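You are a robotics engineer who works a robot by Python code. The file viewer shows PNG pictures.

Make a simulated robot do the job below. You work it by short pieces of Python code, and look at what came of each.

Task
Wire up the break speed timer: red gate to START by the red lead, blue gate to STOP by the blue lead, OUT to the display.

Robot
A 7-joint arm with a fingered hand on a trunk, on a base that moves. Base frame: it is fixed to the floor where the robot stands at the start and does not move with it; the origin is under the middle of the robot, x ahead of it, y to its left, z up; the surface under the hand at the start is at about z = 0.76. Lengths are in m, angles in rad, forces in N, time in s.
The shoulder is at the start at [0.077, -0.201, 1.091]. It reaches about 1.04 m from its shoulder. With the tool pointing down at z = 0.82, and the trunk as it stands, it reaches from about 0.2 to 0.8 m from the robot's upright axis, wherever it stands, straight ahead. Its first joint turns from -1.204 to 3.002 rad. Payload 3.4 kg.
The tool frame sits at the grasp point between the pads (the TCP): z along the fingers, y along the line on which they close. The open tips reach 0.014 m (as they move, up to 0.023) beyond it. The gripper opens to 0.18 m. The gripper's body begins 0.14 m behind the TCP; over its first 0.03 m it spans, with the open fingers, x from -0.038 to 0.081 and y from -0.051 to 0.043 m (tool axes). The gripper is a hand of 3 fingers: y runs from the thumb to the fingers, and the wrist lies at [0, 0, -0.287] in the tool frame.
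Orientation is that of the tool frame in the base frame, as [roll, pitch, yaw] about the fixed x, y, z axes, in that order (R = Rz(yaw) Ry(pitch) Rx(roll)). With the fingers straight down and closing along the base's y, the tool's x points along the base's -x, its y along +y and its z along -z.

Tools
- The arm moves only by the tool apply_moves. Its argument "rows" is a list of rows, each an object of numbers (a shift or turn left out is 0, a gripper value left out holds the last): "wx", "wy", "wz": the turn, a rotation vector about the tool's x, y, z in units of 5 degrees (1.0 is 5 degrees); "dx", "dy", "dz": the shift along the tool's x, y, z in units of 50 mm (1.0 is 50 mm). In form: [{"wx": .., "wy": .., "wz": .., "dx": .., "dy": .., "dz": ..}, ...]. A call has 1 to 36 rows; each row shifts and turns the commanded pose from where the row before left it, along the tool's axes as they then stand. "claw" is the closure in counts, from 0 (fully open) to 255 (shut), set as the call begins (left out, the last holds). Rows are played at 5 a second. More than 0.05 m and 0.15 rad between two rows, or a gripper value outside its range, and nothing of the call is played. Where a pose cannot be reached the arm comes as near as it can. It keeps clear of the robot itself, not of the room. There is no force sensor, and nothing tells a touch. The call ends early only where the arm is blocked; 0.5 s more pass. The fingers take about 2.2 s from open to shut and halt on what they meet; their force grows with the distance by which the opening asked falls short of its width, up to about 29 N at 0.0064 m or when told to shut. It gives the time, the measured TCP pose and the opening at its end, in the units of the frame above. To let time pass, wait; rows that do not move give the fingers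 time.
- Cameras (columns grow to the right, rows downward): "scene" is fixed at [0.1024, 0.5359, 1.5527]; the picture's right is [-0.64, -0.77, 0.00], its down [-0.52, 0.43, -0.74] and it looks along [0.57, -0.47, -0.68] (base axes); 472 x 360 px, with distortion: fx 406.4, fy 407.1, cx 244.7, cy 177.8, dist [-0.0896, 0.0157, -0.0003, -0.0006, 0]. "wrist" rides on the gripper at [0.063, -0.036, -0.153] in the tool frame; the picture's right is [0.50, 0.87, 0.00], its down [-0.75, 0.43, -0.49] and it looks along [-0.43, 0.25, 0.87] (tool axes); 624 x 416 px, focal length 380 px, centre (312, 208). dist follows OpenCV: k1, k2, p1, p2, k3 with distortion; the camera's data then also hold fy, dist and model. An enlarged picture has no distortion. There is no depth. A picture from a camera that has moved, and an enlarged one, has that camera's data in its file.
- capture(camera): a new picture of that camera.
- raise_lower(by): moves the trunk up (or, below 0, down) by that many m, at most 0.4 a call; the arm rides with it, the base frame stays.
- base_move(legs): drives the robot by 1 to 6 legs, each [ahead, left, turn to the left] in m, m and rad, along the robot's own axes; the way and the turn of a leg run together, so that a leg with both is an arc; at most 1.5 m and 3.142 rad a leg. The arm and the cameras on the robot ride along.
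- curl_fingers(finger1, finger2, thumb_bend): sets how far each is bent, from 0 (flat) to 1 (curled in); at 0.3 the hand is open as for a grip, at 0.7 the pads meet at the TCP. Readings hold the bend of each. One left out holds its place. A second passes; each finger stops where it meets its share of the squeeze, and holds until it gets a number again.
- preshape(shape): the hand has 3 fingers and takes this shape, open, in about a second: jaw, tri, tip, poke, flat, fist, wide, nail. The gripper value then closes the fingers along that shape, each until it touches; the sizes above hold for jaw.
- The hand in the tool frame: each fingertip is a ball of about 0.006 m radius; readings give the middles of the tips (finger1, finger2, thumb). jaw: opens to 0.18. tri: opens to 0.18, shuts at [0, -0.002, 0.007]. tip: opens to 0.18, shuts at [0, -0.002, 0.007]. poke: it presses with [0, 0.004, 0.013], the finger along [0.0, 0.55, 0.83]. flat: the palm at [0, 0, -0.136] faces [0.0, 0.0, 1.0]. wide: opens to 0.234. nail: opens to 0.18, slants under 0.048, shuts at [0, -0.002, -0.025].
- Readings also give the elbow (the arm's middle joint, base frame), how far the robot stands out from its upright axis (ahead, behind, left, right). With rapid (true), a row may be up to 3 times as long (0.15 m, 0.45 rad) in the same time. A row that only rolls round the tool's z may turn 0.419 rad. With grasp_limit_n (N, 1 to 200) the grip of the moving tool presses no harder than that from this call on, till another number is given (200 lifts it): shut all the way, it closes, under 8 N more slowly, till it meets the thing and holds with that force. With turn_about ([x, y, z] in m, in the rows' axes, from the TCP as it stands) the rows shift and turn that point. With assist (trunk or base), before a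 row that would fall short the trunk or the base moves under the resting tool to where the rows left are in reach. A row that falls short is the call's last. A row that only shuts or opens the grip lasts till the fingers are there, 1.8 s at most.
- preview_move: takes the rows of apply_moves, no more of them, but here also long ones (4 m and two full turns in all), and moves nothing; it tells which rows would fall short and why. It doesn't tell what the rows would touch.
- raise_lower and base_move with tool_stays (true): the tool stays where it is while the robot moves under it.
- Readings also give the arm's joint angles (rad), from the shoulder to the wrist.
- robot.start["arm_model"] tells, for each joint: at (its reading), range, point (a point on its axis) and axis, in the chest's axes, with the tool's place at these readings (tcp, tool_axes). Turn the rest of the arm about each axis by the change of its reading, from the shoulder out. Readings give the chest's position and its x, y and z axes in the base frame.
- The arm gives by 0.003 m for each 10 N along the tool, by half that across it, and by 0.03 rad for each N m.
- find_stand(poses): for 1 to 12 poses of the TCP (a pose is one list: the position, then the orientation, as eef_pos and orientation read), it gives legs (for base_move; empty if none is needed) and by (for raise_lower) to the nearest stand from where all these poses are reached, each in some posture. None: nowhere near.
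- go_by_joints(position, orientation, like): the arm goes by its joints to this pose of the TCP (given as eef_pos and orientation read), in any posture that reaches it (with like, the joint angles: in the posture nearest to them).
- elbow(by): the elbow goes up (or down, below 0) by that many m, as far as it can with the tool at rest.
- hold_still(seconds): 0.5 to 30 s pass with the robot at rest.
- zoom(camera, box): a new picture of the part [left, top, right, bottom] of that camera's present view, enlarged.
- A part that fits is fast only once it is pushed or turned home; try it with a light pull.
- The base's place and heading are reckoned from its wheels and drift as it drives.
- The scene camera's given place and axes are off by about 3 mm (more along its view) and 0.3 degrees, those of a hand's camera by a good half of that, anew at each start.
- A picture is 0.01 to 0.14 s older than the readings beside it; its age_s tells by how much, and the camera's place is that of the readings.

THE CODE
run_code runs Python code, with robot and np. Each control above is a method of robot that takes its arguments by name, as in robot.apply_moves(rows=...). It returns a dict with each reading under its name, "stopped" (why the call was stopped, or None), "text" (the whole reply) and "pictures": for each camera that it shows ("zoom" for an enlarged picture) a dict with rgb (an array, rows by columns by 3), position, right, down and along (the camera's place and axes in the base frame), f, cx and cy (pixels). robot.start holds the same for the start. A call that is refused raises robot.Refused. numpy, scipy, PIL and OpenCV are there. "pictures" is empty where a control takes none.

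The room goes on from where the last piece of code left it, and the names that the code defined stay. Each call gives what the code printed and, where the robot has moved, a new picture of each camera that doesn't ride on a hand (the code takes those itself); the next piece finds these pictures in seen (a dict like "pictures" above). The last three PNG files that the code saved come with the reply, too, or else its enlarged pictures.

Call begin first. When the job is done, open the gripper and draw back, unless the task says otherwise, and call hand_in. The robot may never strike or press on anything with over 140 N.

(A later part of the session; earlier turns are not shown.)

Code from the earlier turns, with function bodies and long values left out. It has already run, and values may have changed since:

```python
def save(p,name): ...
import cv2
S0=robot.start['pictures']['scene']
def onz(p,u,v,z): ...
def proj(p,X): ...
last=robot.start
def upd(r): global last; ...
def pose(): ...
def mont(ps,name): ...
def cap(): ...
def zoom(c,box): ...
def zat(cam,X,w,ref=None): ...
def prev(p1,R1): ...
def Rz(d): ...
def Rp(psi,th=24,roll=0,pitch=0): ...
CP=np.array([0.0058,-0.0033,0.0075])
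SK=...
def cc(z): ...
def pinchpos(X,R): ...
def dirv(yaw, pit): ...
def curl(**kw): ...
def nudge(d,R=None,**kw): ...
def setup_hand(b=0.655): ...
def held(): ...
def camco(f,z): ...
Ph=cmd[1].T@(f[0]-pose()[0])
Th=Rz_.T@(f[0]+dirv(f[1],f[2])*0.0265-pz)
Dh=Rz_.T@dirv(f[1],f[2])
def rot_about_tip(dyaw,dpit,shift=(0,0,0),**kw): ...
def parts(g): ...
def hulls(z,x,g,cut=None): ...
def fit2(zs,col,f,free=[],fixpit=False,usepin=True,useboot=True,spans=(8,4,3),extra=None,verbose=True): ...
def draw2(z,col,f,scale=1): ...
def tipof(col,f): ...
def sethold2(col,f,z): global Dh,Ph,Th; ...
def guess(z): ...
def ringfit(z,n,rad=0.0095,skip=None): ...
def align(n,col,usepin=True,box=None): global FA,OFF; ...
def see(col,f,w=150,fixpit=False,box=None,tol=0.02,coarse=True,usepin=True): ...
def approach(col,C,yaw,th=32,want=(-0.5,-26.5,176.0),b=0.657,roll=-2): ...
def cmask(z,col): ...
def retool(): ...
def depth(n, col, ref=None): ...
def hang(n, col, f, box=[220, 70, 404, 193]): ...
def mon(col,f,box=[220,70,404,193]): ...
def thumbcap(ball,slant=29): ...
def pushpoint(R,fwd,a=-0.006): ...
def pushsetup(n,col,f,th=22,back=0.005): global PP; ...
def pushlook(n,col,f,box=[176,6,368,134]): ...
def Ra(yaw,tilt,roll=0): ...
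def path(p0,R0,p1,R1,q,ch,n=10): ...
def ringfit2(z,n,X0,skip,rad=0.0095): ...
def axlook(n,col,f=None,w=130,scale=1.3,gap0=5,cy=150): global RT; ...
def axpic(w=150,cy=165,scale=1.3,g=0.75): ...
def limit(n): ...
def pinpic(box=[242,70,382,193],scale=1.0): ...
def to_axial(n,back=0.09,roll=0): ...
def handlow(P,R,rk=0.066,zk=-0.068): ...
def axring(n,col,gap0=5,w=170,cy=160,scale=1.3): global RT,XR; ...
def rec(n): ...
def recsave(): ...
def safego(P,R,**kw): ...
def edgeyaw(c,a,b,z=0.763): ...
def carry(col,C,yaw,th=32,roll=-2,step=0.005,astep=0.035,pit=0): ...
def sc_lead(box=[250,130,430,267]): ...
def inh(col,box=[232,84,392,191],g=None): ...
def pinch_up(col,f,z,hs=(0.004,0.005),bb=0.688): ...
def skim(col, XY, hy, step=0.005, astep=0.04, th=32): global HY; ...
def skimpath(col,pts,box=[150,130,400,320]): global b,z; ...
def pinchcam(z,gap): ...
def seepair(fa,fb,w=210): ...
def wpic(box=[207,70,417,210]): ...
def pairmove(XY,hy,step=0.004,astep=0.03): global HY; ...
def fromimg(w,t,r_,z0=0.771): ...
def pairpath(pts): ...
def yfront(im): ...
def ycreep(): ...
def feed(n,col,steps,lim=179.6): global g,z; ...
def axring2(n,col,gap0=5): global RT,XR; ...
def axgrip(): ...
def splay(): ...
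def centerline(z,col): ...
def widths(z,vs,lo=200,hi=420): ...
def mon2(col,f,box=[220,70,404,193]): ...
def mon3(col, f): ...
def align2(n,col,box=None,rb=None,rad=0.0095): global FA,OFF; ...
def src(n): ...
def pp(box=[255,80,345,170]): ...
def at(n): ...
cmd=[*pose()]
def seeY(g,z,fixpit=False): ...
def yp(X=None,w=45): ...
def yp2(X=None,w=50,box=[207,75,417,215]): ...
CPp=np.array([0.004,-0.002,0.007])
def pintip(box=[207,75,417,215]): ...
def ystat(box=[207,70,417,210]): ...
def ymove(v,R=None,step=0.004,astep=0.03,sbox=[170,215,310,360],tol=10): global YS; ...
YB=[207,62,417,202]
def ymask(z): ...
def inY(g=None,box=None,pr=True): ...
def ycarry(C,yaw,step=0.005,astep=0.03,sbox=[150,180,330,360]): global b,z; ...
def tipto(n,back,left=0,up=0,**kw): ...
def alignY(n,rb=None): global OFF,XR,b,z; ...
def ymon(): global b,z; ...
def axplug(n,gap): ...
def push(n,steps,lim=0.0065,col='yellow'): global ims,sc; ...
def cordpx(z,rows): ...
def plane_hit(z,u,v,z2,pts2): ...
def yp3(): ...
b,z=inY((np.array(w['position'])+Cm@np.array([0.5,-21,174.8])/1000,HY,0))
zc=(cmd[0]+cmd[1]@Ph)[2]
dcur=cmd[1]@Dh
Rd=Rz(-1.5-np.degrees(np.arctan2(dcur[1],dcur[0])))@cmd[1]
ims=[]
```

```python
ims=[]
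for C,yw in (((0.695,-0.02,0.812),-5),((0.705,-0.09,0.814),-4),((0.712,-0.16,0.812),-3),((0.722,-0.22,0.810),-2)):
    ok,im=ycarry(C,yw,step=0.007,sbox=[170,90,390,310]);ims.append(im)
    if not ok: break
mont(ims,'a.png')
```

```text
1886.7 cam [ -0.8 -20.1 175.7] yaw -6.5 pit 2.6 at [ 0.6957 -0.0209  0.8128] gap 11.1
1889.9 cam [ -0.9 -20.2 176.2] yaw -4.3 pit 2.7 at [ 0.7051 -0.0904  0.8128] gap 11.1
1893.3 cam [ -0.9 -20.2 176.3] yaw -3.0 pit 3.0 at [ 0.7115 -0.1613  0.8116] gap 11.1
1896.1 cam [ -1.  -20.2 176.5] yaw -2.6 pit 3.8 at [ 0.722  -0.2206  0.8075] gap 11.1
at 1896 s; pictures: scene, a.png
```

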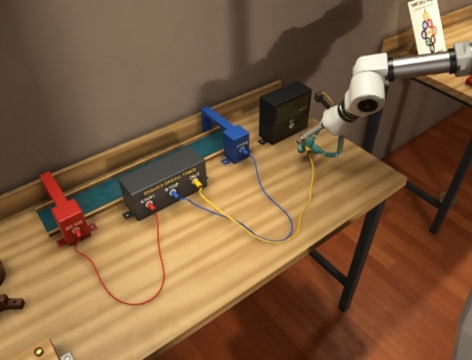

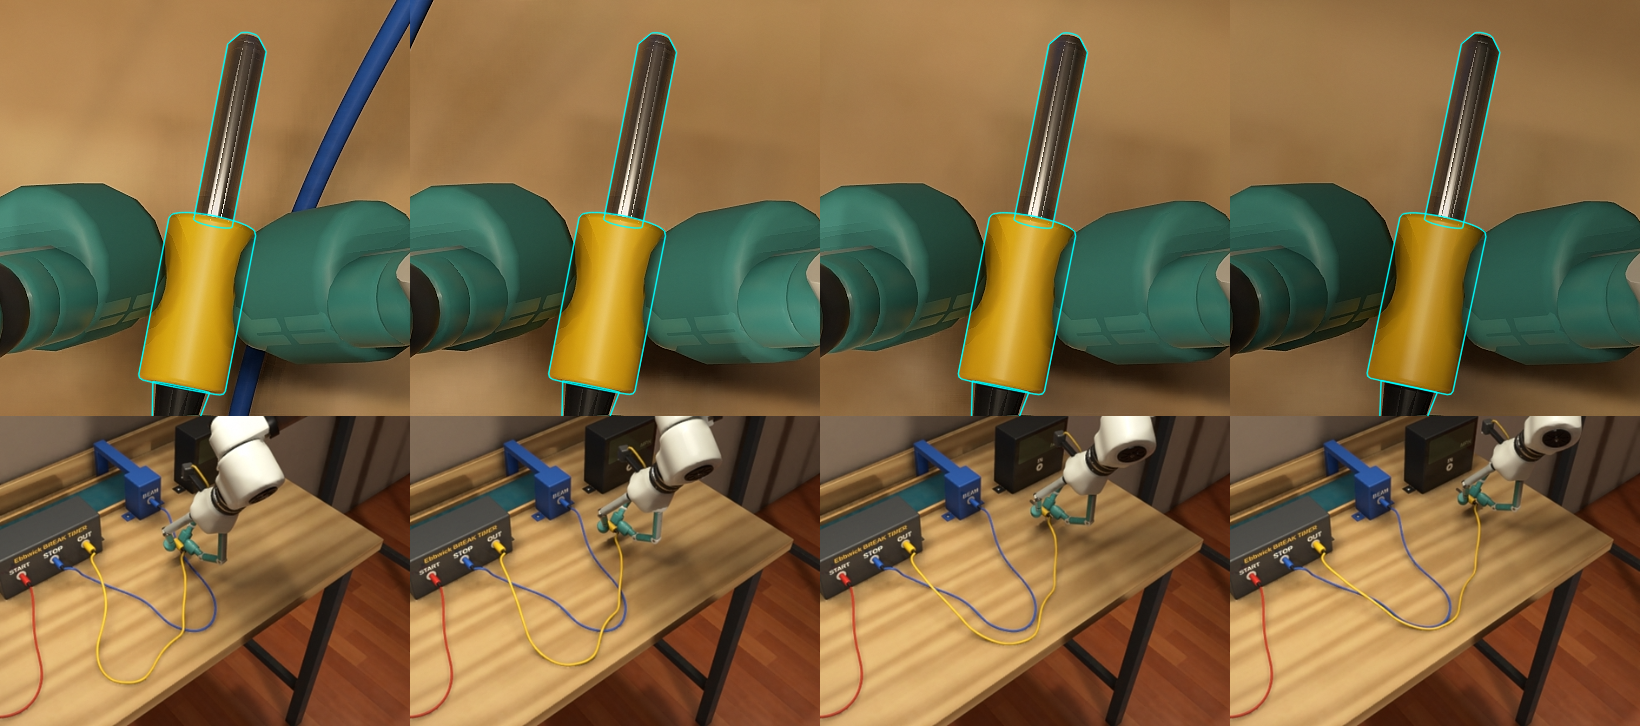

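```python
ims=[];n='di'
for C,yw in (((0.735,-0.25,0.809),-1.5),((0.752,-0.266,0.808),-1.5),((0.770,-0.267,0.807),-1.5)):
    ok,im=ycarry(C,yw,step=0.005,sbox=[170,70,390,290]);ims.append(im)
    if not ok: break
mont(ims,'a.png');save(cap(),'b.png')
```

```text
1898.7 cam [ -1.2 -19.9 176.4] yaw -4.3 pit 6.6 at [ 0.7367 -0.2516  0.8081] gap 11.0
1901.8 cam [ -1.5 -20.6 179.8] yaw -4.3 pit 13.8 at [ 0.7546 -0.2669  0.8043] gap 8.9
at 1903 s; pictures: scene, a.png, b.png
```

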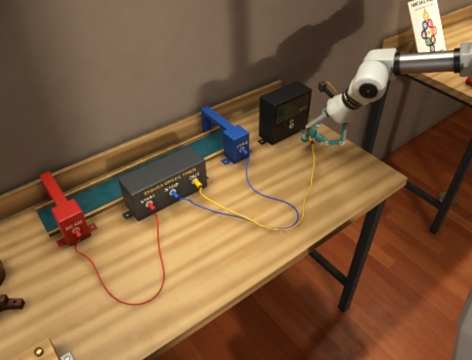

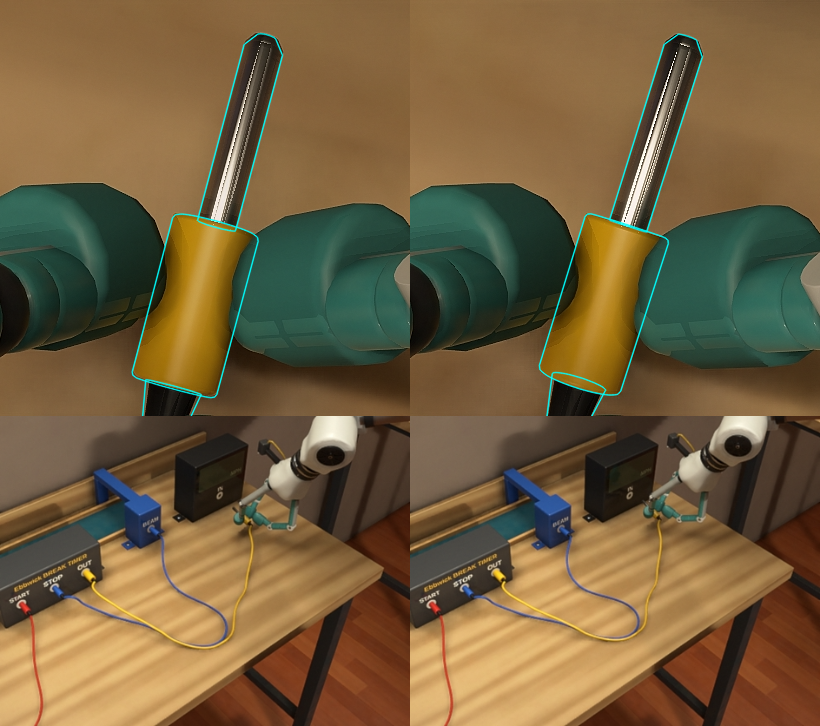

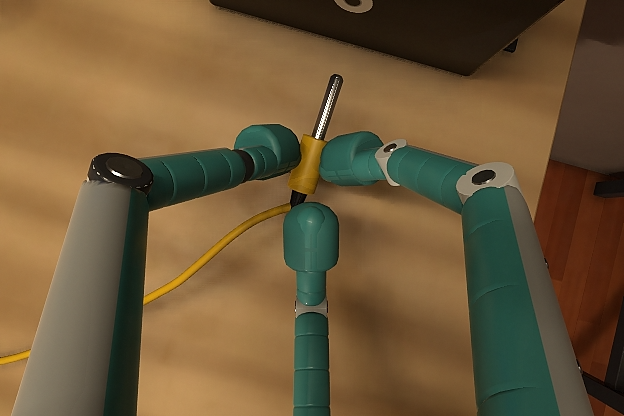

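```python
ims=[]
nudge([-0.010,0.006,-0.022],step=0.006);upd(robot.hold_still(seconds=0.5));b,z=inY();ims.append(draw2(z,'yellow',b)[:,110:520])
mont(ims+[zat('scene',b[0],45)],'a.png');save(zoom('scene',[170,130,340,260]),'b.png');print(pose()[0]+pose()[1]@CP,last['fingertips'])
```

```text
1905.1 cam [ -1.4 -20.5 179.9] yaw -3.5 pit 12.7 at [ 0.7435 -0.2627  0.7827] gap 8.0
[ 0.7458 -0.2602  0.7854] [[0.0062, 0.0071, 0.007], [-0.0072, 0.0046, -0.0251], [0.0004, -0.0119, 0.0091]]
at 1905 s; pictures: scene, a.png, b.png
```

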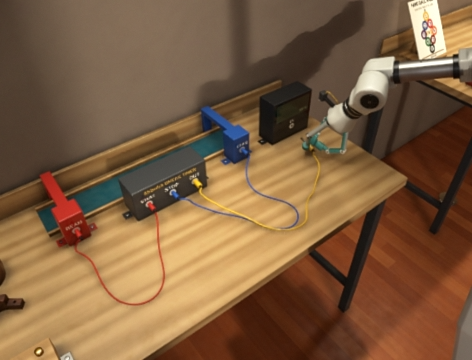

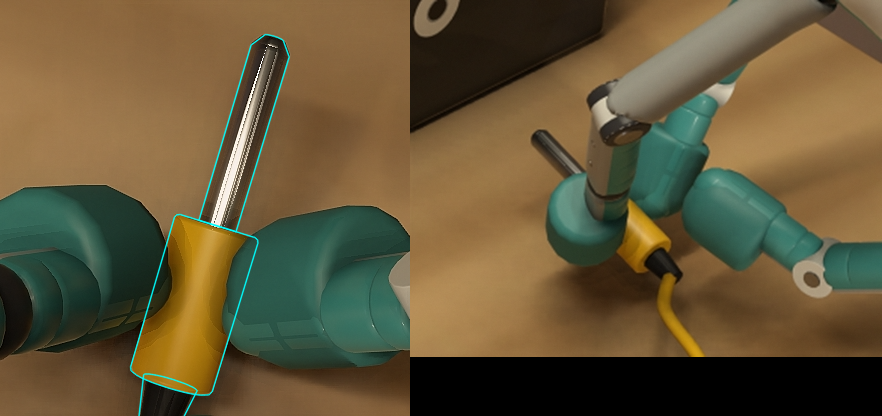

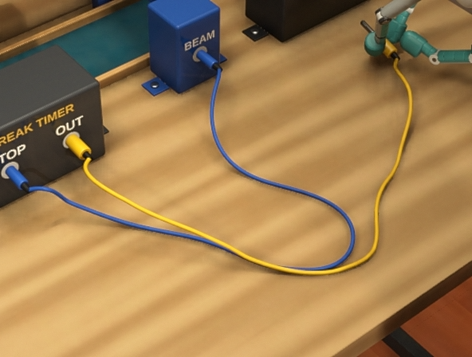

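```python
ims=[]
for dz in (-0.007,-0.004,-0.003):
    nudge([0,0,dz],step=0.003);upd(robot.hold_still(seconds=0.5));b,z=inY();ims.append(draw2(z,'yellow',b)[:,110:520]);print(pose()[0]+pose()[1]@CP,last['fingertips'])
curl(finger1=0.64,thumb_bend=0.645);upd(robot.hold_still(seconds=1.0));ims.append(np.asarray(zoom('wrist',YB)['rgb']).astype(np.uint8)[:,110:520])
mont(ims,'a.png');print(last['fingertips'])
```

```text
1906.5 cam [ -1.4 -20.6 180.1] yaw -3.6 pit 12.6 at [ 0.743  -0.2601  0.7756] gap 8.0
[ 0.745  -0.2603  0.7786] [[0.0062, 0.0071, 0.007], [-0.0072, 0.0046, -0.0251], [0.0004, -0.0119, 0.0091]]
1907.8 cam [ -1.5 -20.2 178.6] yaw -2.6 pit 5.2 at [ 0.7431 -0.2621  0.7733] gap 8.0
[ 0.7458 -0.2589  0.775 ] [[0.0062, 0.0071, 0.007], [-0.0072, 0.0046, -0.0251], [0.0004, -0.0119, 0.0091]]
1908.8 cam [ -1.4 -19.8 178.2] yaw -1.5 pit -0.2 at [ 0.7437 -0.2612  0.7723] gap 8.0
[ 0.7465 -0.2602  0.7728] [[0.0062, 0.0071, 0.007], [-0.0072, 0.0046, -0.0251], [0.0004, -0.0119, 0.0091]]
bend [0.64, 0.74, 0.64] tips [[0.0154, 0.0108, 0.0068], [-0.0072, 0.0046, -0.0251], [0.0002, -0.0192, 0.0085]] gap 0.0217
[[0.0171, 0.0107, 0.0081], [-0.0072, 0.0046, -0.0251], [0.0002, -0.0192, 0.0085]]
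at 1911 s; pictures: scene, a.png
```

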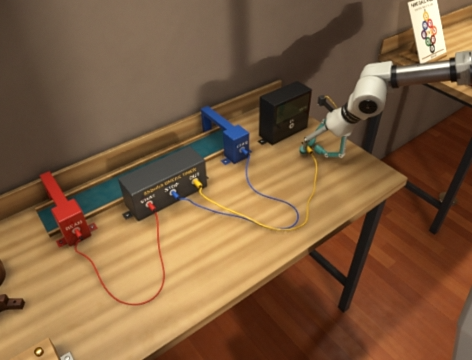

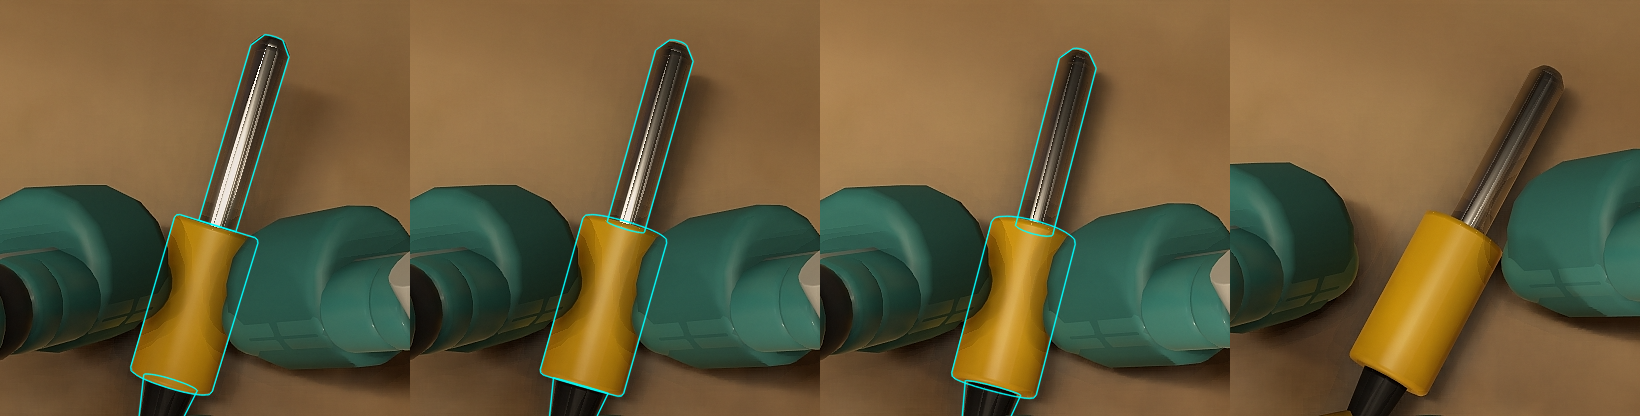

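```python
nudge([0,0,0.012],step=0.003);nudge([0,0,0.05],step=0.012)
curl(finger1=0.61,thumb_bend=0.61)
AP=onz(S0,290,229,0.765);print(AP)
R=Rp(0,25,-2);safego(pinchpos([AP[0]+0.0,AP[1]+0.03,0.90],R),R,step=0.02,astep=0.08);upd(robot.hold_still(seconds=0.8))
c=cap();V=[c];save(c,'a.png');mont([zoom('scene',[170,130,340,260]),zoom('scene',[235,190,315,251])],'b.png')
```

```text
bend [0.61, 0.74, 0.61] tips [[0.0242, 0.0142, 0.0078], [-0.0072, 0.0046, -0.0251], [-0.0002, -0.0269, 0.0088]] gap 0.0358
[0.5437 0.0237 0.765 ]
at [0.5335 0.053  0.9053] err mm [-1.  -0.9  1.3] deg [-0.17 -0.01 -0.33] w 0.0313
at 1920 s; pictures: scene, a.png, b.png
```

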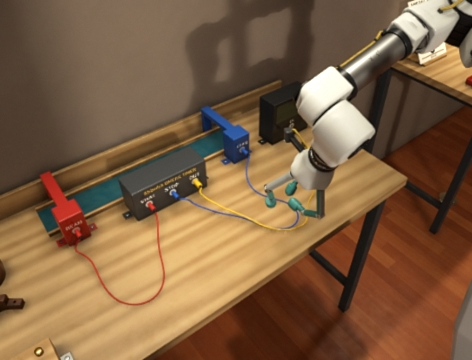

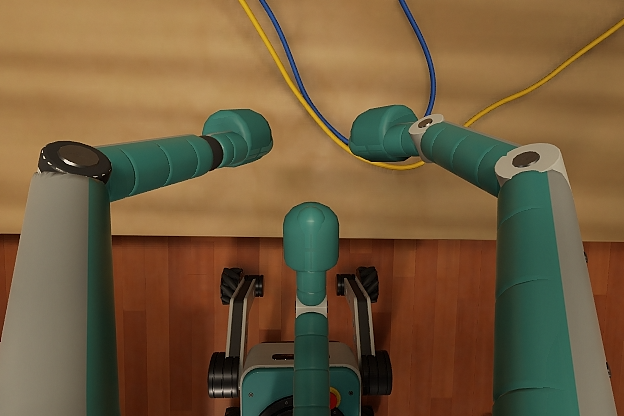

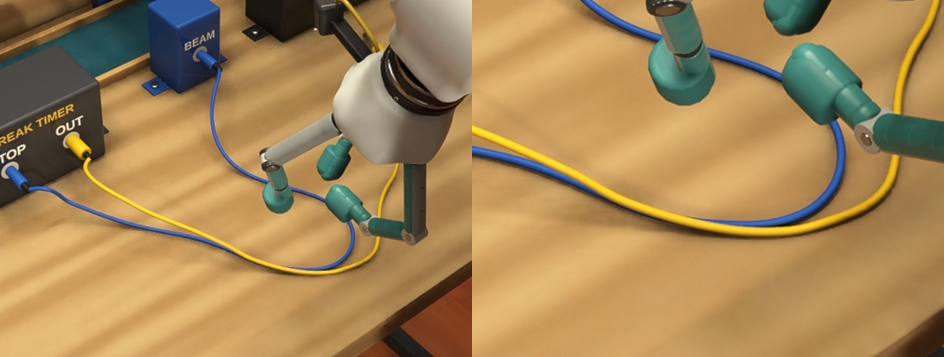

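```python
zs=zoom('scene',[215,180,315,256]);
def ypts_cols(z,cols):
    m=ymask(z);out=[]
    for u in cols:
        ys=np.nonzero(m[:,u])[0]
        if len(ys):
            gr=np.split(ys,np.nonzero(np.diff(ys)>1)[0]+1);gr=[g for g in gr if 3<len(g)<30]
            if len(gr)==1: out.append((u,gr[0].mean()))
    return out
ps=ypts_cols(zs,range(10,370,20))
zw=zoom('wrist',[192,0,432,160]);pw=cordpx(zw,range(5,410,15));print(pw)
for (u,v) in ps:
    best=None
    for k in range(len(pw)-1):
        X=plane_hit(zs,u,v,zw,pw[k:k+2]);uu,vv=proj(cc(zw),X);e=abs(vv-(pw[k][1]+pw[k+1][1])/2)
        if best is None or e<best[0]: best=(e,X)
    print(u,round(v),np.round(best[1],4),round(best[0]))
mont([zw,zs],'a.png')
```

```text
[(np.float64(131.5), 5), (np.float64(140.5), 20), (np.float64(150.0), 35), (np.float64(159.0), 50), (np.float64(168.0), 65), (np.float64(177.0), 80), (np.float64(186.0), 95), (np.float64(195.0), 110), (np.float64(203.5), 125), (np.float64(212.0), 140), (np.float64(220.5), 155), (np.float64(229.0), 170), (np.float64(237.5), 185), (np.float64(245.5), 200), (np.float64(254.0), 215), (np.float64(264.0), 230), (np.float64(275.5), 245), (np.float64(285.0), 260), (np.float64(296.5), 275), (np.float64(308.0), 290), (np.float64(320.0), 305), (np.float64(332.5), 320), (np.float64(346.0), 335), (np.float64(360.5), 350), (np.float64(376.0), 365), (np.float64(394.5), 380), (np.float64(409.0), 395)]
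10 113 [0.7153 0.1276 0.7817] 193
30 124 [0.7057 0.1212 0.7762] 145
50 133 [0.6958 0.1147 0.7726] 102
70 142 [0.6859 0.1084 0.7694] 61
90 149 [0.6759 0.102  0.7672] 22
110 157 [0.666  0.0957 0.7644] 1
130 166 [0.6562 0.0893 0.7612] 6
150 174 [0.6463 0.0829 0.758 ] 1
170 183 [0.6363 0.0767 0.7548] 7
190 194 [0.6263 0.0705 0.7497] 1
210 205 [0.6162 0.0643 0.7448] 5
230 212 [0.607  0.0574 0.7414] 6
250 220 [0.5978 0.0504 0.7385] 5
270 226 [0.5891 0.0431 0.7353] 3
290 230 [0.5806 0.0357 0.7345] 1
310 232 [0.5726 0.0278 0.7333] 7
330 233 [0.5651 0.0196 0.7334] 1
350 232 [0.5574 0.0117 0.7353] 6
at 1920 s; pictures: a.png
```

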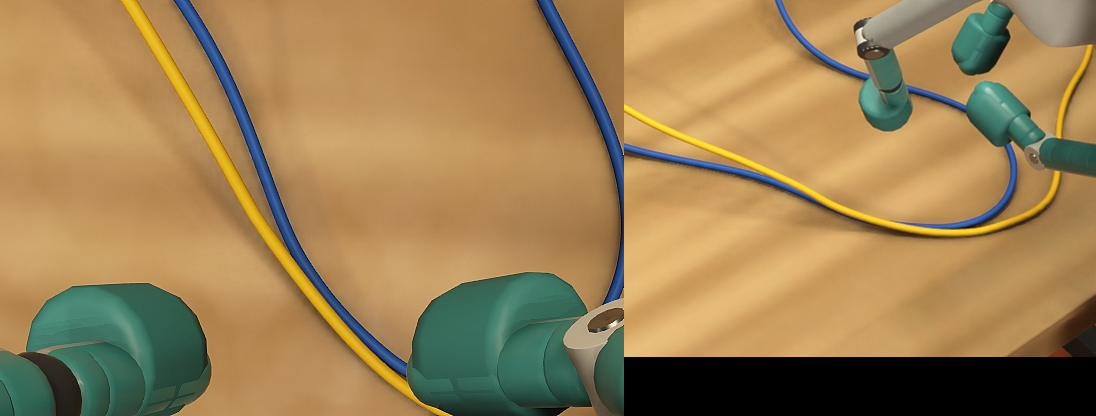

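```python
PC=onz(cc(zw),190,100,0.775);print(PC);HY=31;d=dirv(HY,0);rt=dirv(HY-90,0)
V=[]
for s in (-18,18):
    R=Rp(HY,14,-3+s);P=np.array([PC[0],PC[1],0.85])+rt*0.075*np.tan(np.radians(s))
    if safego(pinchpos(P,R),R,step=0.015,astep=0.08) is None: break
    upd(robot.hold_still(seconds=0.7));V.append(zoom('wrist',[172,20,452,207]))
mont(V,'a.png')
pa=cordpx(V[0],range(10,410,20));pb=cordpx(V[1],range(10,410,20))
for (u,v) in pb:
    best=None
    for k in range(len(pa)-1):
        X=plane_hit(V[1],u,v,V[0],pa[k:k+2]);uu,vv=proj(cc(V[0]),X);e=abs(vv-(pa[k][1]+pa[k+1][1])/2)
        if best is None or e<best[0]: best=(e,X)
    print(v,np.round(best[1],4),round(best[0]))
```

```text
[0.6414 0.0818 0.775 ]
at [0.6215 0.1006 0.8558] err mm [0.9 0.4 0.5] deg [ 0.13  0.25 -0.04] w 0.0313
at [0.6476 0.0537 0.856 ] err mm [ 0.1 -1.7  0.5] deg [ 0.03 -0.11  0.22] w 0.0314
10 [0.6947 0.1188 0.8048] 9
30 [0.6909 0.1167 0.8035] 9
50 [0.6869 0.1145 0.8023] 9
70 [0.683  0.1121 0.8012] 8
90 [0.6791 0.1095 0.7998] 8
110 [0.675  0.1069 0.799 ] 7
130 [0.6709 0.1042 0.7976] 7
150 [0.6668 0.1013 0.7969] 7
170 [0.6626 0.0984 0.7956] 6
190 [0.6582 0.0955 0.7946] 6
210 [0.6538 0.0925 0.7928] 6
230 [0.6491 0.0896 0.7914] 6
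250 [0.6444 0.0865 0.7895] 5
270 [0.6396 0.0833 0.7881] 5
290 [0.6346 0.0803 0.7866] 5
310 [0.6294 0.077  0.7844] 5
330 [0.624  0.0738 0.7822] 4
350 [0.6183 0.0704 0.7794] 4
370 [0.6125 0.0666 0.7762] 4
390 [0.6065 0.0629 0.7732] 16
at 1926 s; pictures: scene, a.png
```

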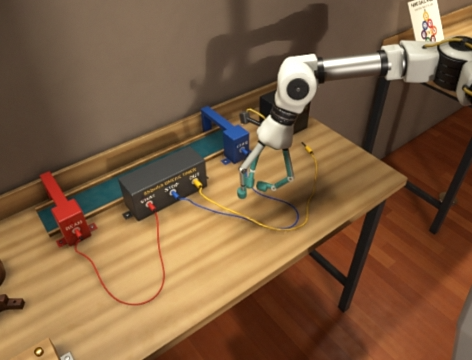

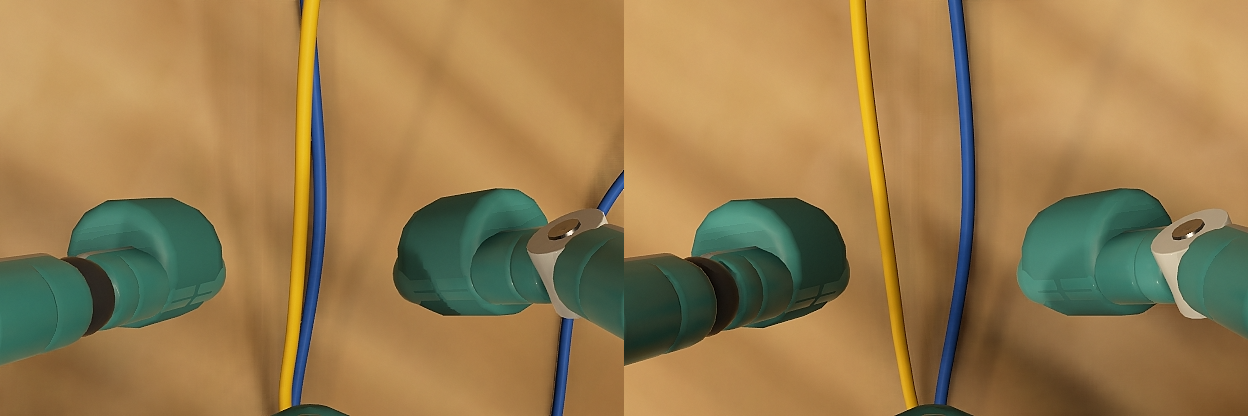

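```python
PC=np.array([0.631,0.078,0.785]);R=Rp(HY,14,-3)
safego(np.array([PC[0],PC[1],0.82])-R@CPp,R,step=0.012,astep=0.08);limit(6);curl(finger1=0.655,thumb_bend=0.66)
safego(PC+[0,0,0.008]-R@CPp,R,step=0.005);upd(robot.hold_still(seconds=0.5))
z=zoom('wrist',[207,75,417,215]);q=cordpx(z,[235,245,255]);print(q)
off=(np.mean([a for a,_ in q])-312)/6.2;print(off);assert abs(off)<6
nudge(rt*off/1000+[0,0,-0.012],step=0.003);upd(robot.hold_still(seconds=0.5));ims=[yp2(PC,70)]
curl(finger1=0.708,thumb_bend=0.708);upd(robot.hold_still(seconds=0.6));ims.append(yp2(PC,70))
nudge([0,0,0.012],step=0.004);upd(robot.hold_still(seconds=0.6));ims.append(yp2(PC,70))
mont(ims,'a.png')
```

```text
at [0.626  0.076  0.8262] err mm [0.5 0.6 0.5] deg [ 0.11 -0.13  0.16] w 0.0314
bend [0.65, 0.74, 0.66] tips [[0.0167, 0.009, 0.0078], [-0.0072, 0.0046, -0.0251], [0.0, -0.0161, 0.0078]] gap 0.0181
at [0.6247 0.0765 0.7979] err mm [-0.8  1.1 -0.8] deg [ 0.11 -0.13  0.16] w 0.0144
[(np.float64(301.0), 235), (np.float64(301.0), 245), (np.float64(301.0), 255)]
-1.7741935483870968
1933.2 [[0.0167, 0.009, 0.0078], [-0.0072, 0.0046, -0.0251], [0.0, -0.0161, 0.0078]] CP [0.6313 0.0803 0.7822] err [-0.3 -1.1  1.4]
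bend [0.69, 0.74, 0.7] tips [[0.0077, 0.0037, 0.0084], [-0.0072, 0.0046, -0.0251], [0.0002, -0.0067, 0.0077]] gap 0.0008
1934.8 [[0.0077, 0.0037, 0.0084], [-0.0072, 0.0046, -0.0251], [0.0002, -0.0067, 0.0077]] CP [0.6312 0.0804 0.7822] err [-0.4 -1.   1.4]
1936.5 [[0.0077, 0.0037, 0.0084], [-0.0072, 0.0046, -0.0251], [0.0002, -0.0067, 0.0077]] CP [0.6319 0.0807 0.7926] err [ 0.3 -0.7 -0.2]
at 1936 s; pictures: scene, a.png
```

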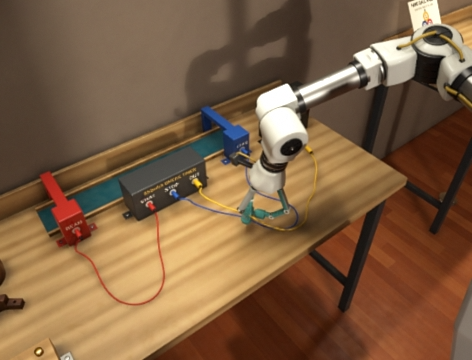

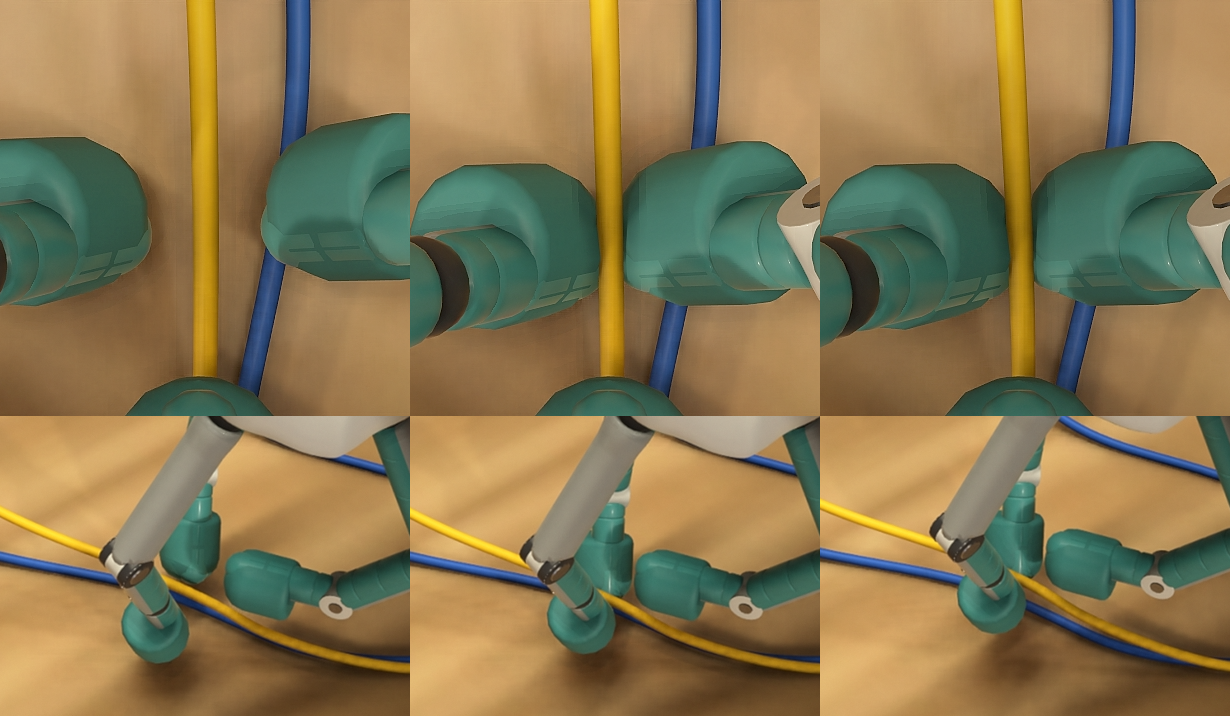

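```python
SB=[180,120,350,270];ims=[]
for P,hy in (((0.632,0.076,0.815),31),((0.636,0.068,0.835),33),((0.650,0.045,0.838),40),((0.668,0.025,0.83),48)):
    R=Rp(hy,14,-3);safego(np.array(P)-R@CPp,R,step=0.006,astep=0.04,quiet=True);upd(robot.hold_still(seconds=0.6));ims.append(yp3())
mont(ims,'a.png')
```

```text
1938.3 [[0.0077, 0.0037, 0.0084], [-0.0072, 0.0046, -0.0251], [0.0002, -0.0067, 0.0077]] CP [0.6338 0.0771 0.8157]
1940.2 [[0.0077, 0.0037, 0.0084], [-0.0072, 0.0046, -0.0251], [0.0002, -0.0067, 0.0077]] CP [0.6388 0.0679 0.8344]
1942.7 [[0.0077, 0.0037, 0.0084], [-0.0072, 0.0046, -0.0251], [0.0002, -0.0067, 0.0077]] CP [0.6507 0.0484 0.837 ]
1944.9 [[0.0077, 0.0037, 0.0084], [-0.0072, 0.0046, -0.0251], [0.0002, -0.0067, 0.0077]] CP [0.6698 0.026  0.8307]
at 1945 s; pictures: scene, a.png
```

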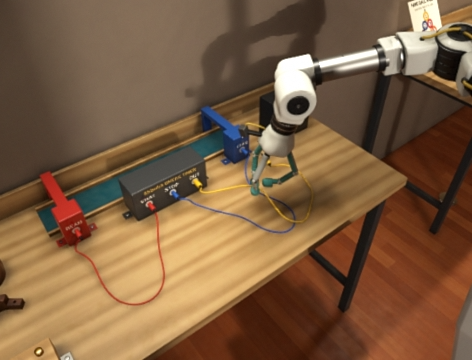

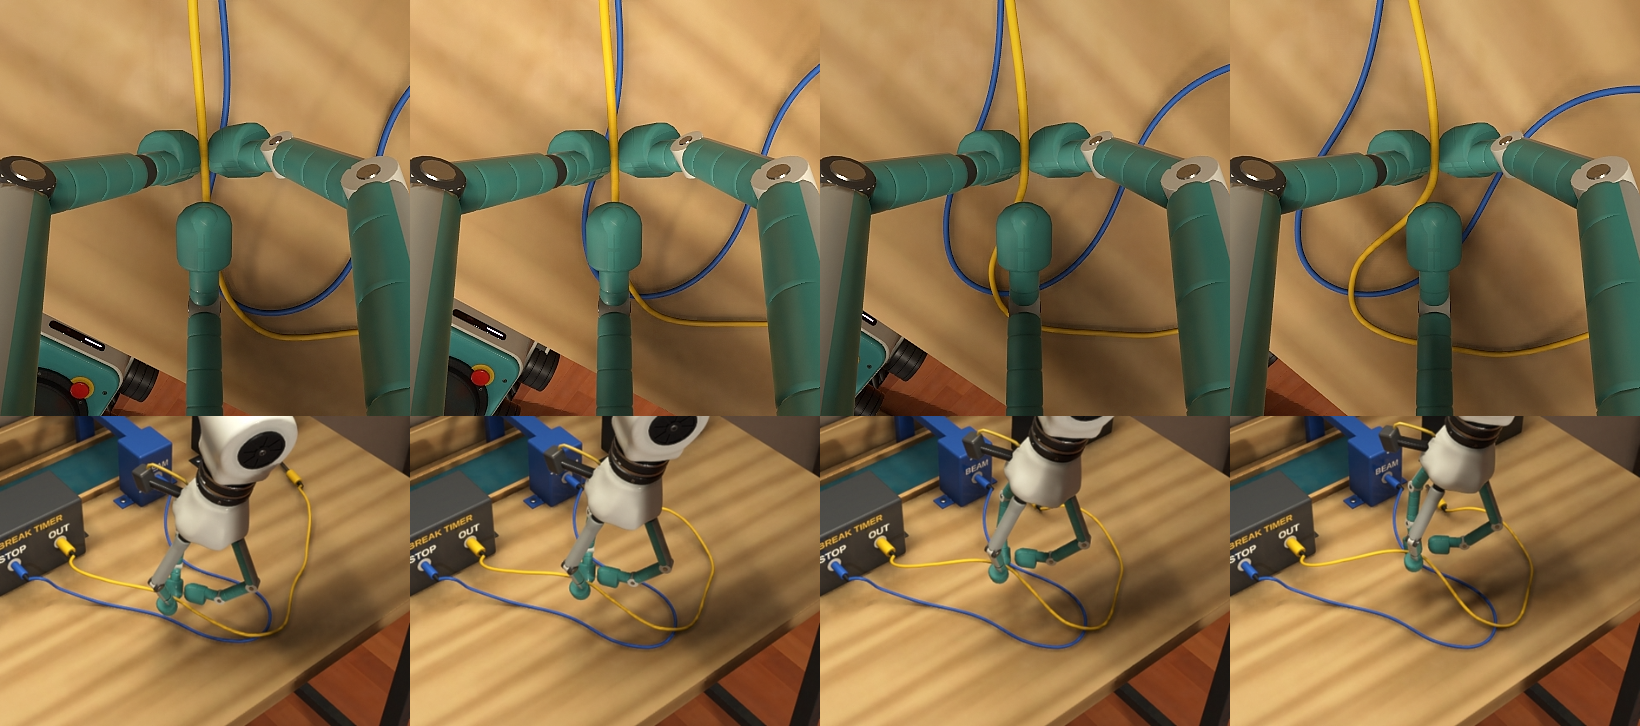

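```python
ims=[]
R=Rp(45,14,-3);safego(np.array([0.662,0.032,0.792])-R@CPp,R,step=0.006,astep=0.04,quiet=True);upd(robot.hold_still(seconds=0.6));ims.append(yp3())
curl(finger1=0.62,thumb_bend=0.62);upd(robot.hold_still(seconds=0.8));ims.append(yp3())
nudge([0,0,0.02],step=0.005);nudge([0,0,0.06],step=0.015)
R=Rp(20,25,-3);safego(pinchpos([0.68,-0.12,0.90],R),R,step=0.02,astep=0.08);upd(robot.hold_still(seconds=0.8));c=cap()
mont(ims,'a.png');mont([c,zoom('scene',SB)],'b.png')
```

```text
1947.4 [[0.0077, 0.0037, 0.0084], [-0.0072, 0.0046, -0.0251], [0.0002, -0.0067, 0.0077]] CP [0.6633 0.0339 0.792 ]
bend [0.63, 0.74, 0.64] tips [[0.019, 0.0113, 0.0074], [-0.0072, 0.0046, -0.0251], [0.0, -0.0194, 0.0074]] gap 0.0241
1949.5 [[0.0208, 0.0121, 0.0077], [-0.0072, 0.0046, -0.0251], [0.0005, -0.0253, 0.0074]] CP [0.6634 0.0338 0.7921]
at [ 0.6717 -0.1229  0.9035] err mm [ 0.4  0.  -0.5] deg [ 0.3   0.02 -0.22] w 0.027
at 1955 s; pictures: scene, a.png, b.png
```

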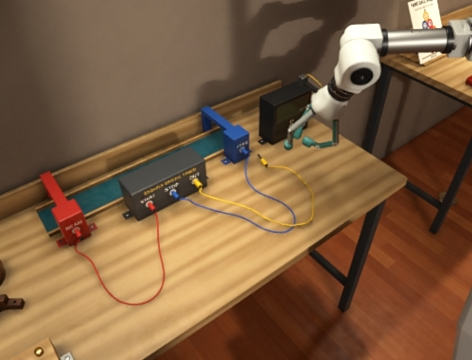

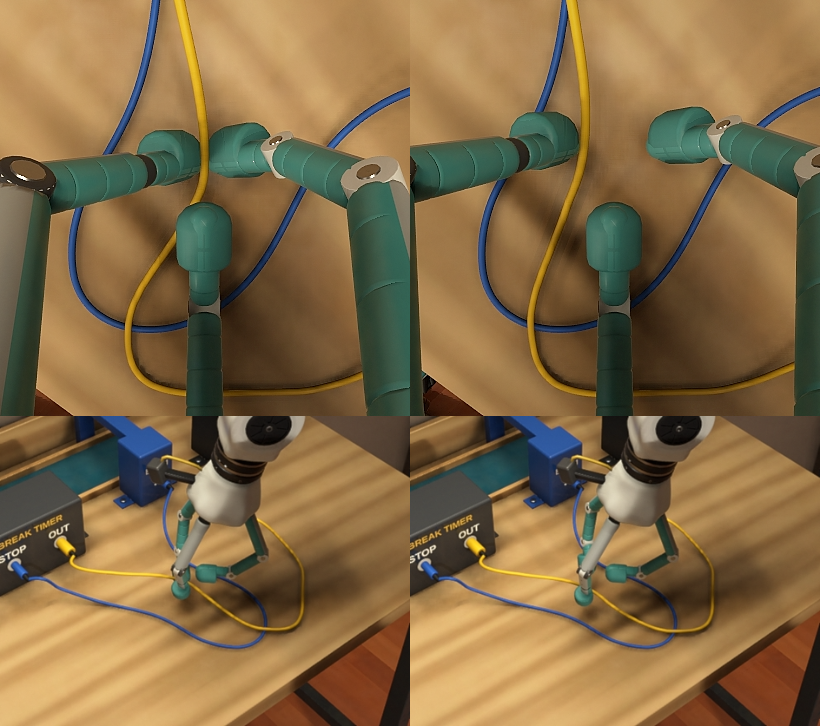

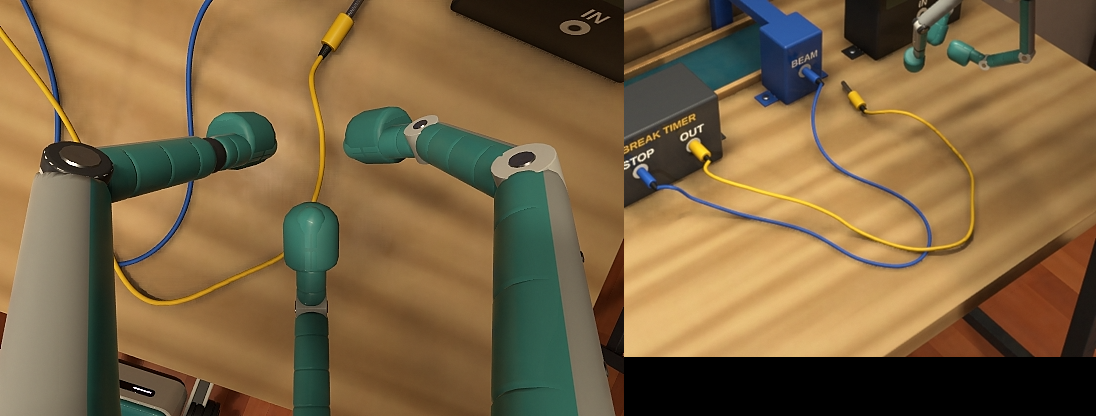

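```python
A0=onz(cc(c),338,32,0.769);A1=onz(cc(c),357,0,0.769);yw=np.degrees(np.arctan2(*(A1-A0)[[1,0]]));print(A0,yw)
setup_hand(0.63);limit(8)
R=Rp(yw,30,-3);safego(pinchpos(A0+[0,0,0.06],R),R,step=0.015,astep=0.08);upd(robot.hold_still(seconds=0.8))
c=cap();z=zoom('wrist',YB);Z0=z;g=seeY((A0,yw,0),z);mont([c,draw2(z,'yellow',g)],'a.png');save(zat('scene',A0,70),'b.png')
```

```text
[ 0.789  -0.1123  0.769 ] -11.576990530589296
bend [0.65, 0.74, 0.63] tips [[0.0158, 0.0098, 0.0039], [-0.0069, 0.0042, -0.0256], [-0.0006, -0.0189, 0.0047]] gap 0.0211
at [ 0.7788 -0.1106  0.8331] err mm [-0.9 -0.4  0.9] deg [-0.08 -0.13  0.03] w 0.0237
1969.5 [ 0.7877 -0.1124  0.7704] yaw -14.9 pit 1.8 cam [ -4.7 -21.3 236. ]
at 1970 s; pictures: scene, a.png, b.png
```

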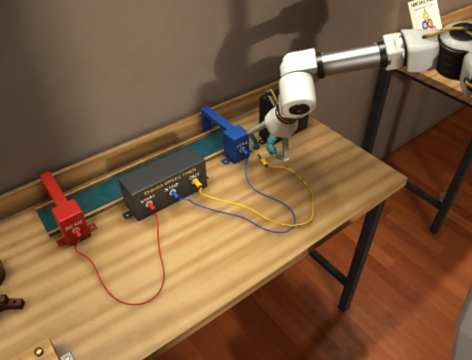

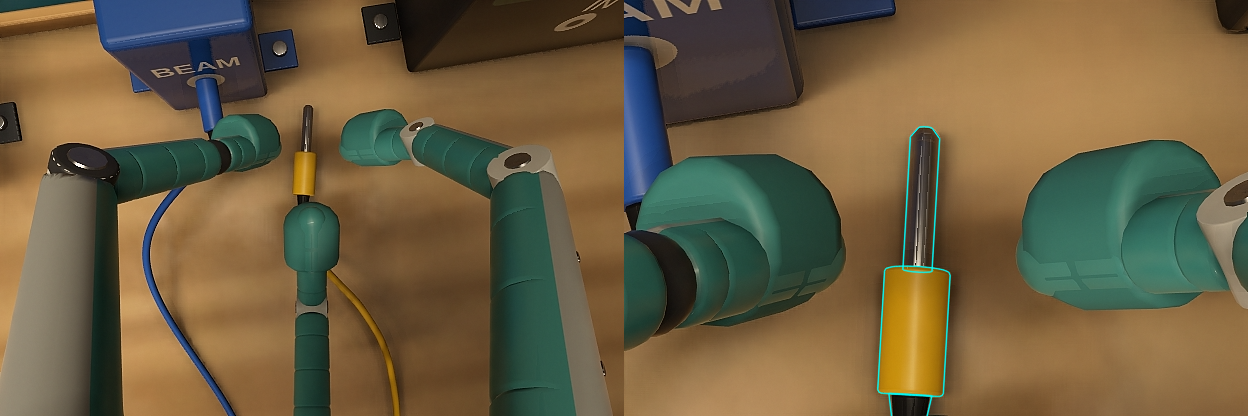

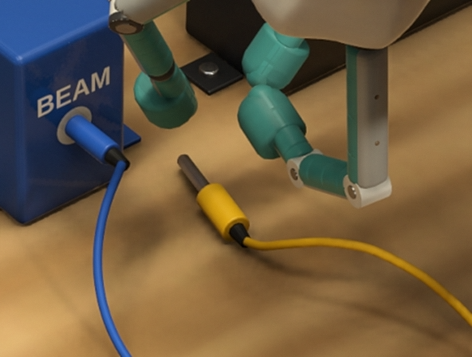

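```python
fA=g;dA=dirv(fA[1],0);HY=1;d=dirv(HY,0);rt=dirv(HY-90,0);R=Rp(HY,31,-3)
curl(finger1=0.645,thumb_bend=0.652)
PA=onz(cc(z),*proj(cc(z),fA[0]),0.7686)-dA*0.005
safego(pinchpos(PA+[-0.012,-0.004,0.04],R),R,step=0.008,astep=0.05)
safego(pinchpos(PA+[-0.003,-0.001,0.016],R),R,step=0.005,astep=0.05);upd(robot.hold_still(seconds=0.6))
z=zoom('wrist',[207,50,417,190]);g=seeY(fA,z);mont([cap(),draw2(z,'yellow',g)],'a.png');save(zat('scene',fA[0]+[0,0.02,0.02],55),'b.png')
```

```text
bend [0.64, 0.74, 0.65] tips [[0.0164, 0.0104, 0.0068], [-0.0069, 0.0042, -0.0256], [0.0001, -0.0185, 0.0065]] gap 0.0212
at [ 0.762  -0.1145  0.8116] err mm [0.5 0.7 0. ] deg [-0.2   0.06  0.05] w 0.0174
at [ 0.7723 -0.1125  0.7865] err mm [ 1.8 -0.3 -1.1] deg [-0.14  0.16  0.05] w 0.0174
1974.3 [ 0.784  -0.111   0.7912] yaw -16.5 pit 14.2 cam [ -2.7 -25.4 170.1]
at 1974 s; pictures: scene, a.png, b.png
```

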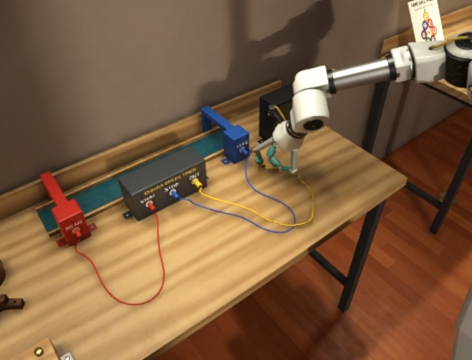

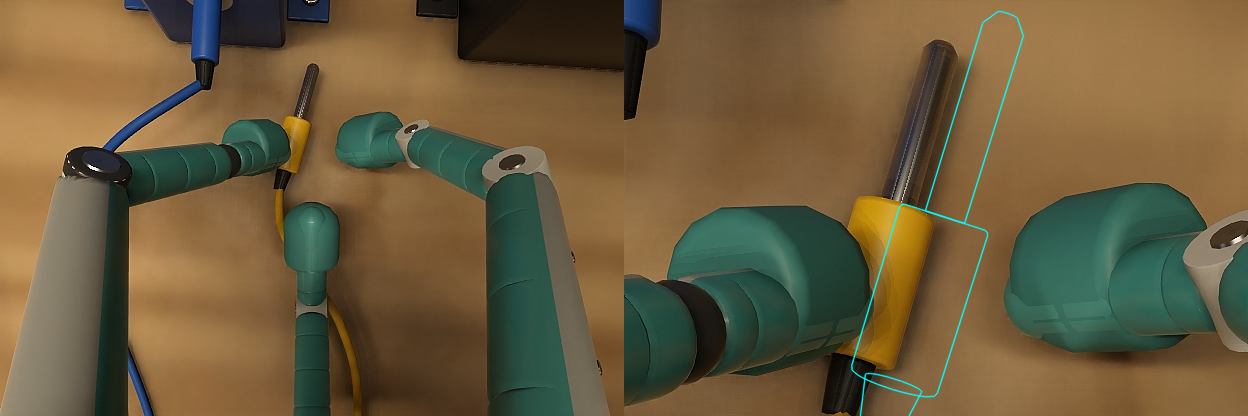

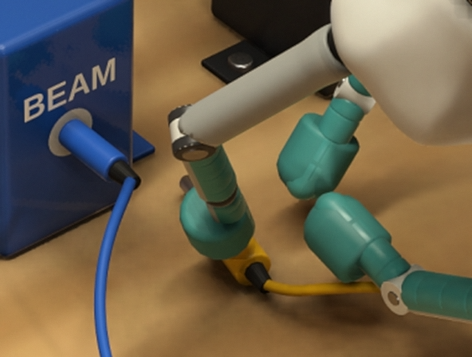

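```python
nudge(-rt*0.0095+[0,0,0.001],step=0.003);upd(robot.hold_still(seconds=1.0))
z=zoom('wrist',[207,50,417,190]);Z0=z;mont([cap(),z],'a.png');save(zat('scene',fA[0]+[0,0.02,0.02],55),'b.png')
```

```text
at 1977 s; pictures: scene, a.png, b.png
```

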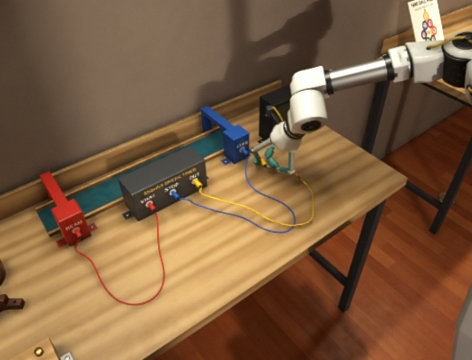

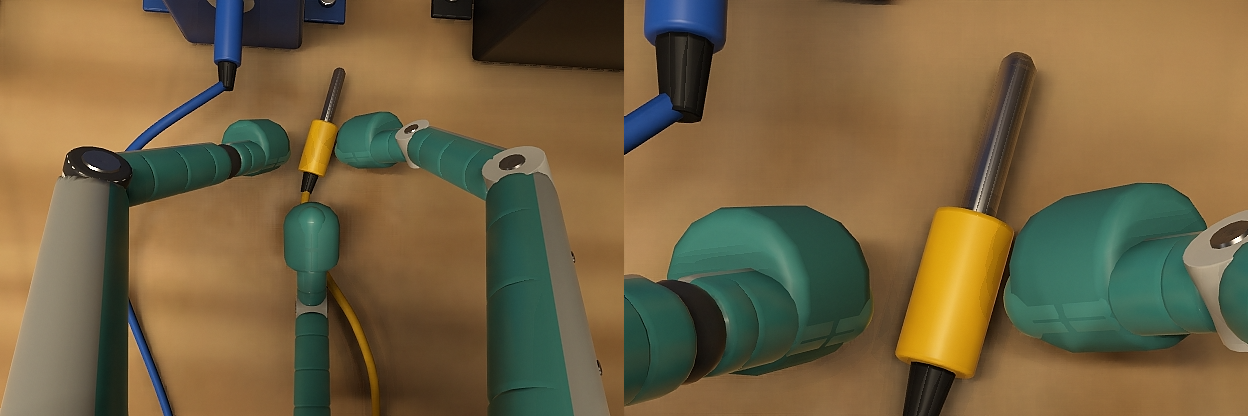

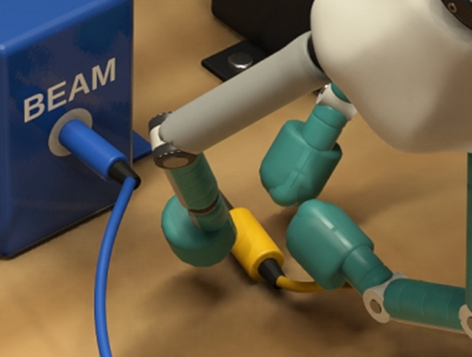

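```python
HY=-4;d=dirv(HY,0);rt=dirv(HY-90,0);R=Rp(HY,17,-3)
P=cmd[0]+cmd[1]@CP+rt*0.001
safego(pinchpos(P,R),R,step=0.005,astep=0.04);upd(robot.hold_still(seconds=0.8))
def yfind(box=[207,62,417,202]):
    z=zoom('wrist',box);m=cv2.morphologyEx(ymask(z).astype(np.uint8),cv2.MORPH_OPEN,np.ones((41,41),np.uint8));ys,xs=np.nonzero(m)
    w=cc(z);C=onz(w,xs.mean(),ys.mean(),0.7686);print(last['time_s'],'px',round(xs.mean()),round(ys.mean()),'plug-pinch',np.round(Rz(HY).T@(C-(pose()[0]+pose()[1]@CP))*1000,1));return z,C
z,C=yfind();mont([cap(),z],'a.png');save(zat('scene',fA[0]+[0,0.02,0.02],55),'b.png')
```

```text
at [ 0.7687 -0.1029  0.7901] err mm [-3.3  0.  -0.3] deg [-0.01 -0.08 -0.19] w 0.0174
code371:6: RuntimeWarning: Mean of empty slice.
  w=cc(z);C=onz(w,xs.mean(),ys.mean(),0.7686);print(last['time_s'],'px',round(xs.mean()),round(ys.mean()),'plug-pinch',np.round(Rz(HY).T@(C-(pose()[0]+pose()[1]@CP))*1000,1));return z,C
numpy/_core/_methods.py:144: RuntimeWarning: invalid value encountered in scalar divide
  ret = ret.dtype.type(ret / rcount)
Traceback (most recent call last):
  File "code371", line 7, in <module>
    z,C=yfind();mont([cap(),z],'a.png');save(zat('scene',fA[0]+[0,0.02,0.02],55),'b.png')
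        ~~~~~^^
  File "code371", line 6, in yfind
    w=cc(z);C=onz(w,xs.mean(),ys.mean(),0.7686);print(last['time_s'],'px',round(xs.mean()),round(ys.mean()),'plug-pinch',np.round(Rz(HY).T@(C-(pose()[0]+pose()[1]@CP))*1000,1));return z,C
                                                                          ~~~~~^^^^^^^^^^^
ValueError: cannot convert float NaN to integer
at 1979 s; pictures: scene, 3747_zoom.png
```

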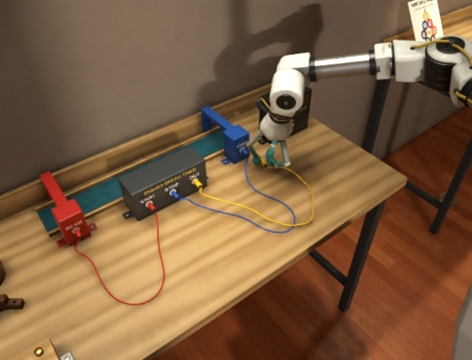

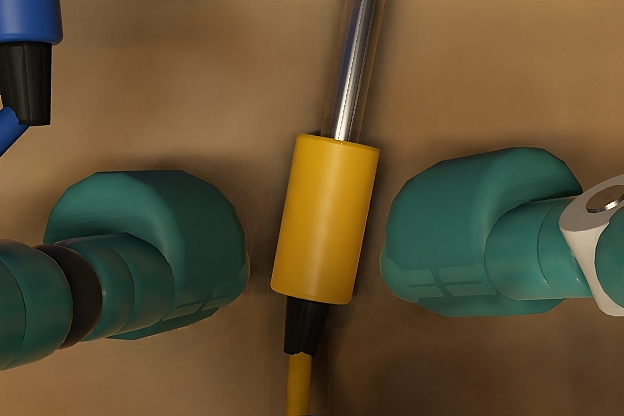

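```python
ims=[];zc=(pose()[0]+pose()[1]@CP)[2];print(zc)
nudge(d*0.004+rt*0.001+[0,0,0.775-zc],step=0.004);upd(robot.hold_still(seconds=0.5));ims.append(yp2(fA[0]+[0,0.02,0.02],55,box=YB))
nudge([0,0,-0.005],step=0.003);upd(robot.hold_still(seconds=0.5));ims.append(yp2(fA[0]+[0,0.02,0.02],55,box=YB))
mont(ims,'a.png')
```

```text
0.7849995546892927
1980.8 [[0.0164, 0.0104, 0.0068], [-0.0069, 0.0042, -0.0256], [0.0001, -0.0185, 0.0065]] CP [ 0.7837 -0.1041  0.7745] err [ 0.6  1.  -0.6]
1982.2 [[0.0164, 0.0104, 0.0068], [-0.0069, 0.0042, -0.0256], [0.0001, -0.0185, 0.0065]] CP [ 0.7828 -0.1055  0.7699] err [-0.3 -0.4 -0.2]
at 1982 s; pictures: scene, a.png
```

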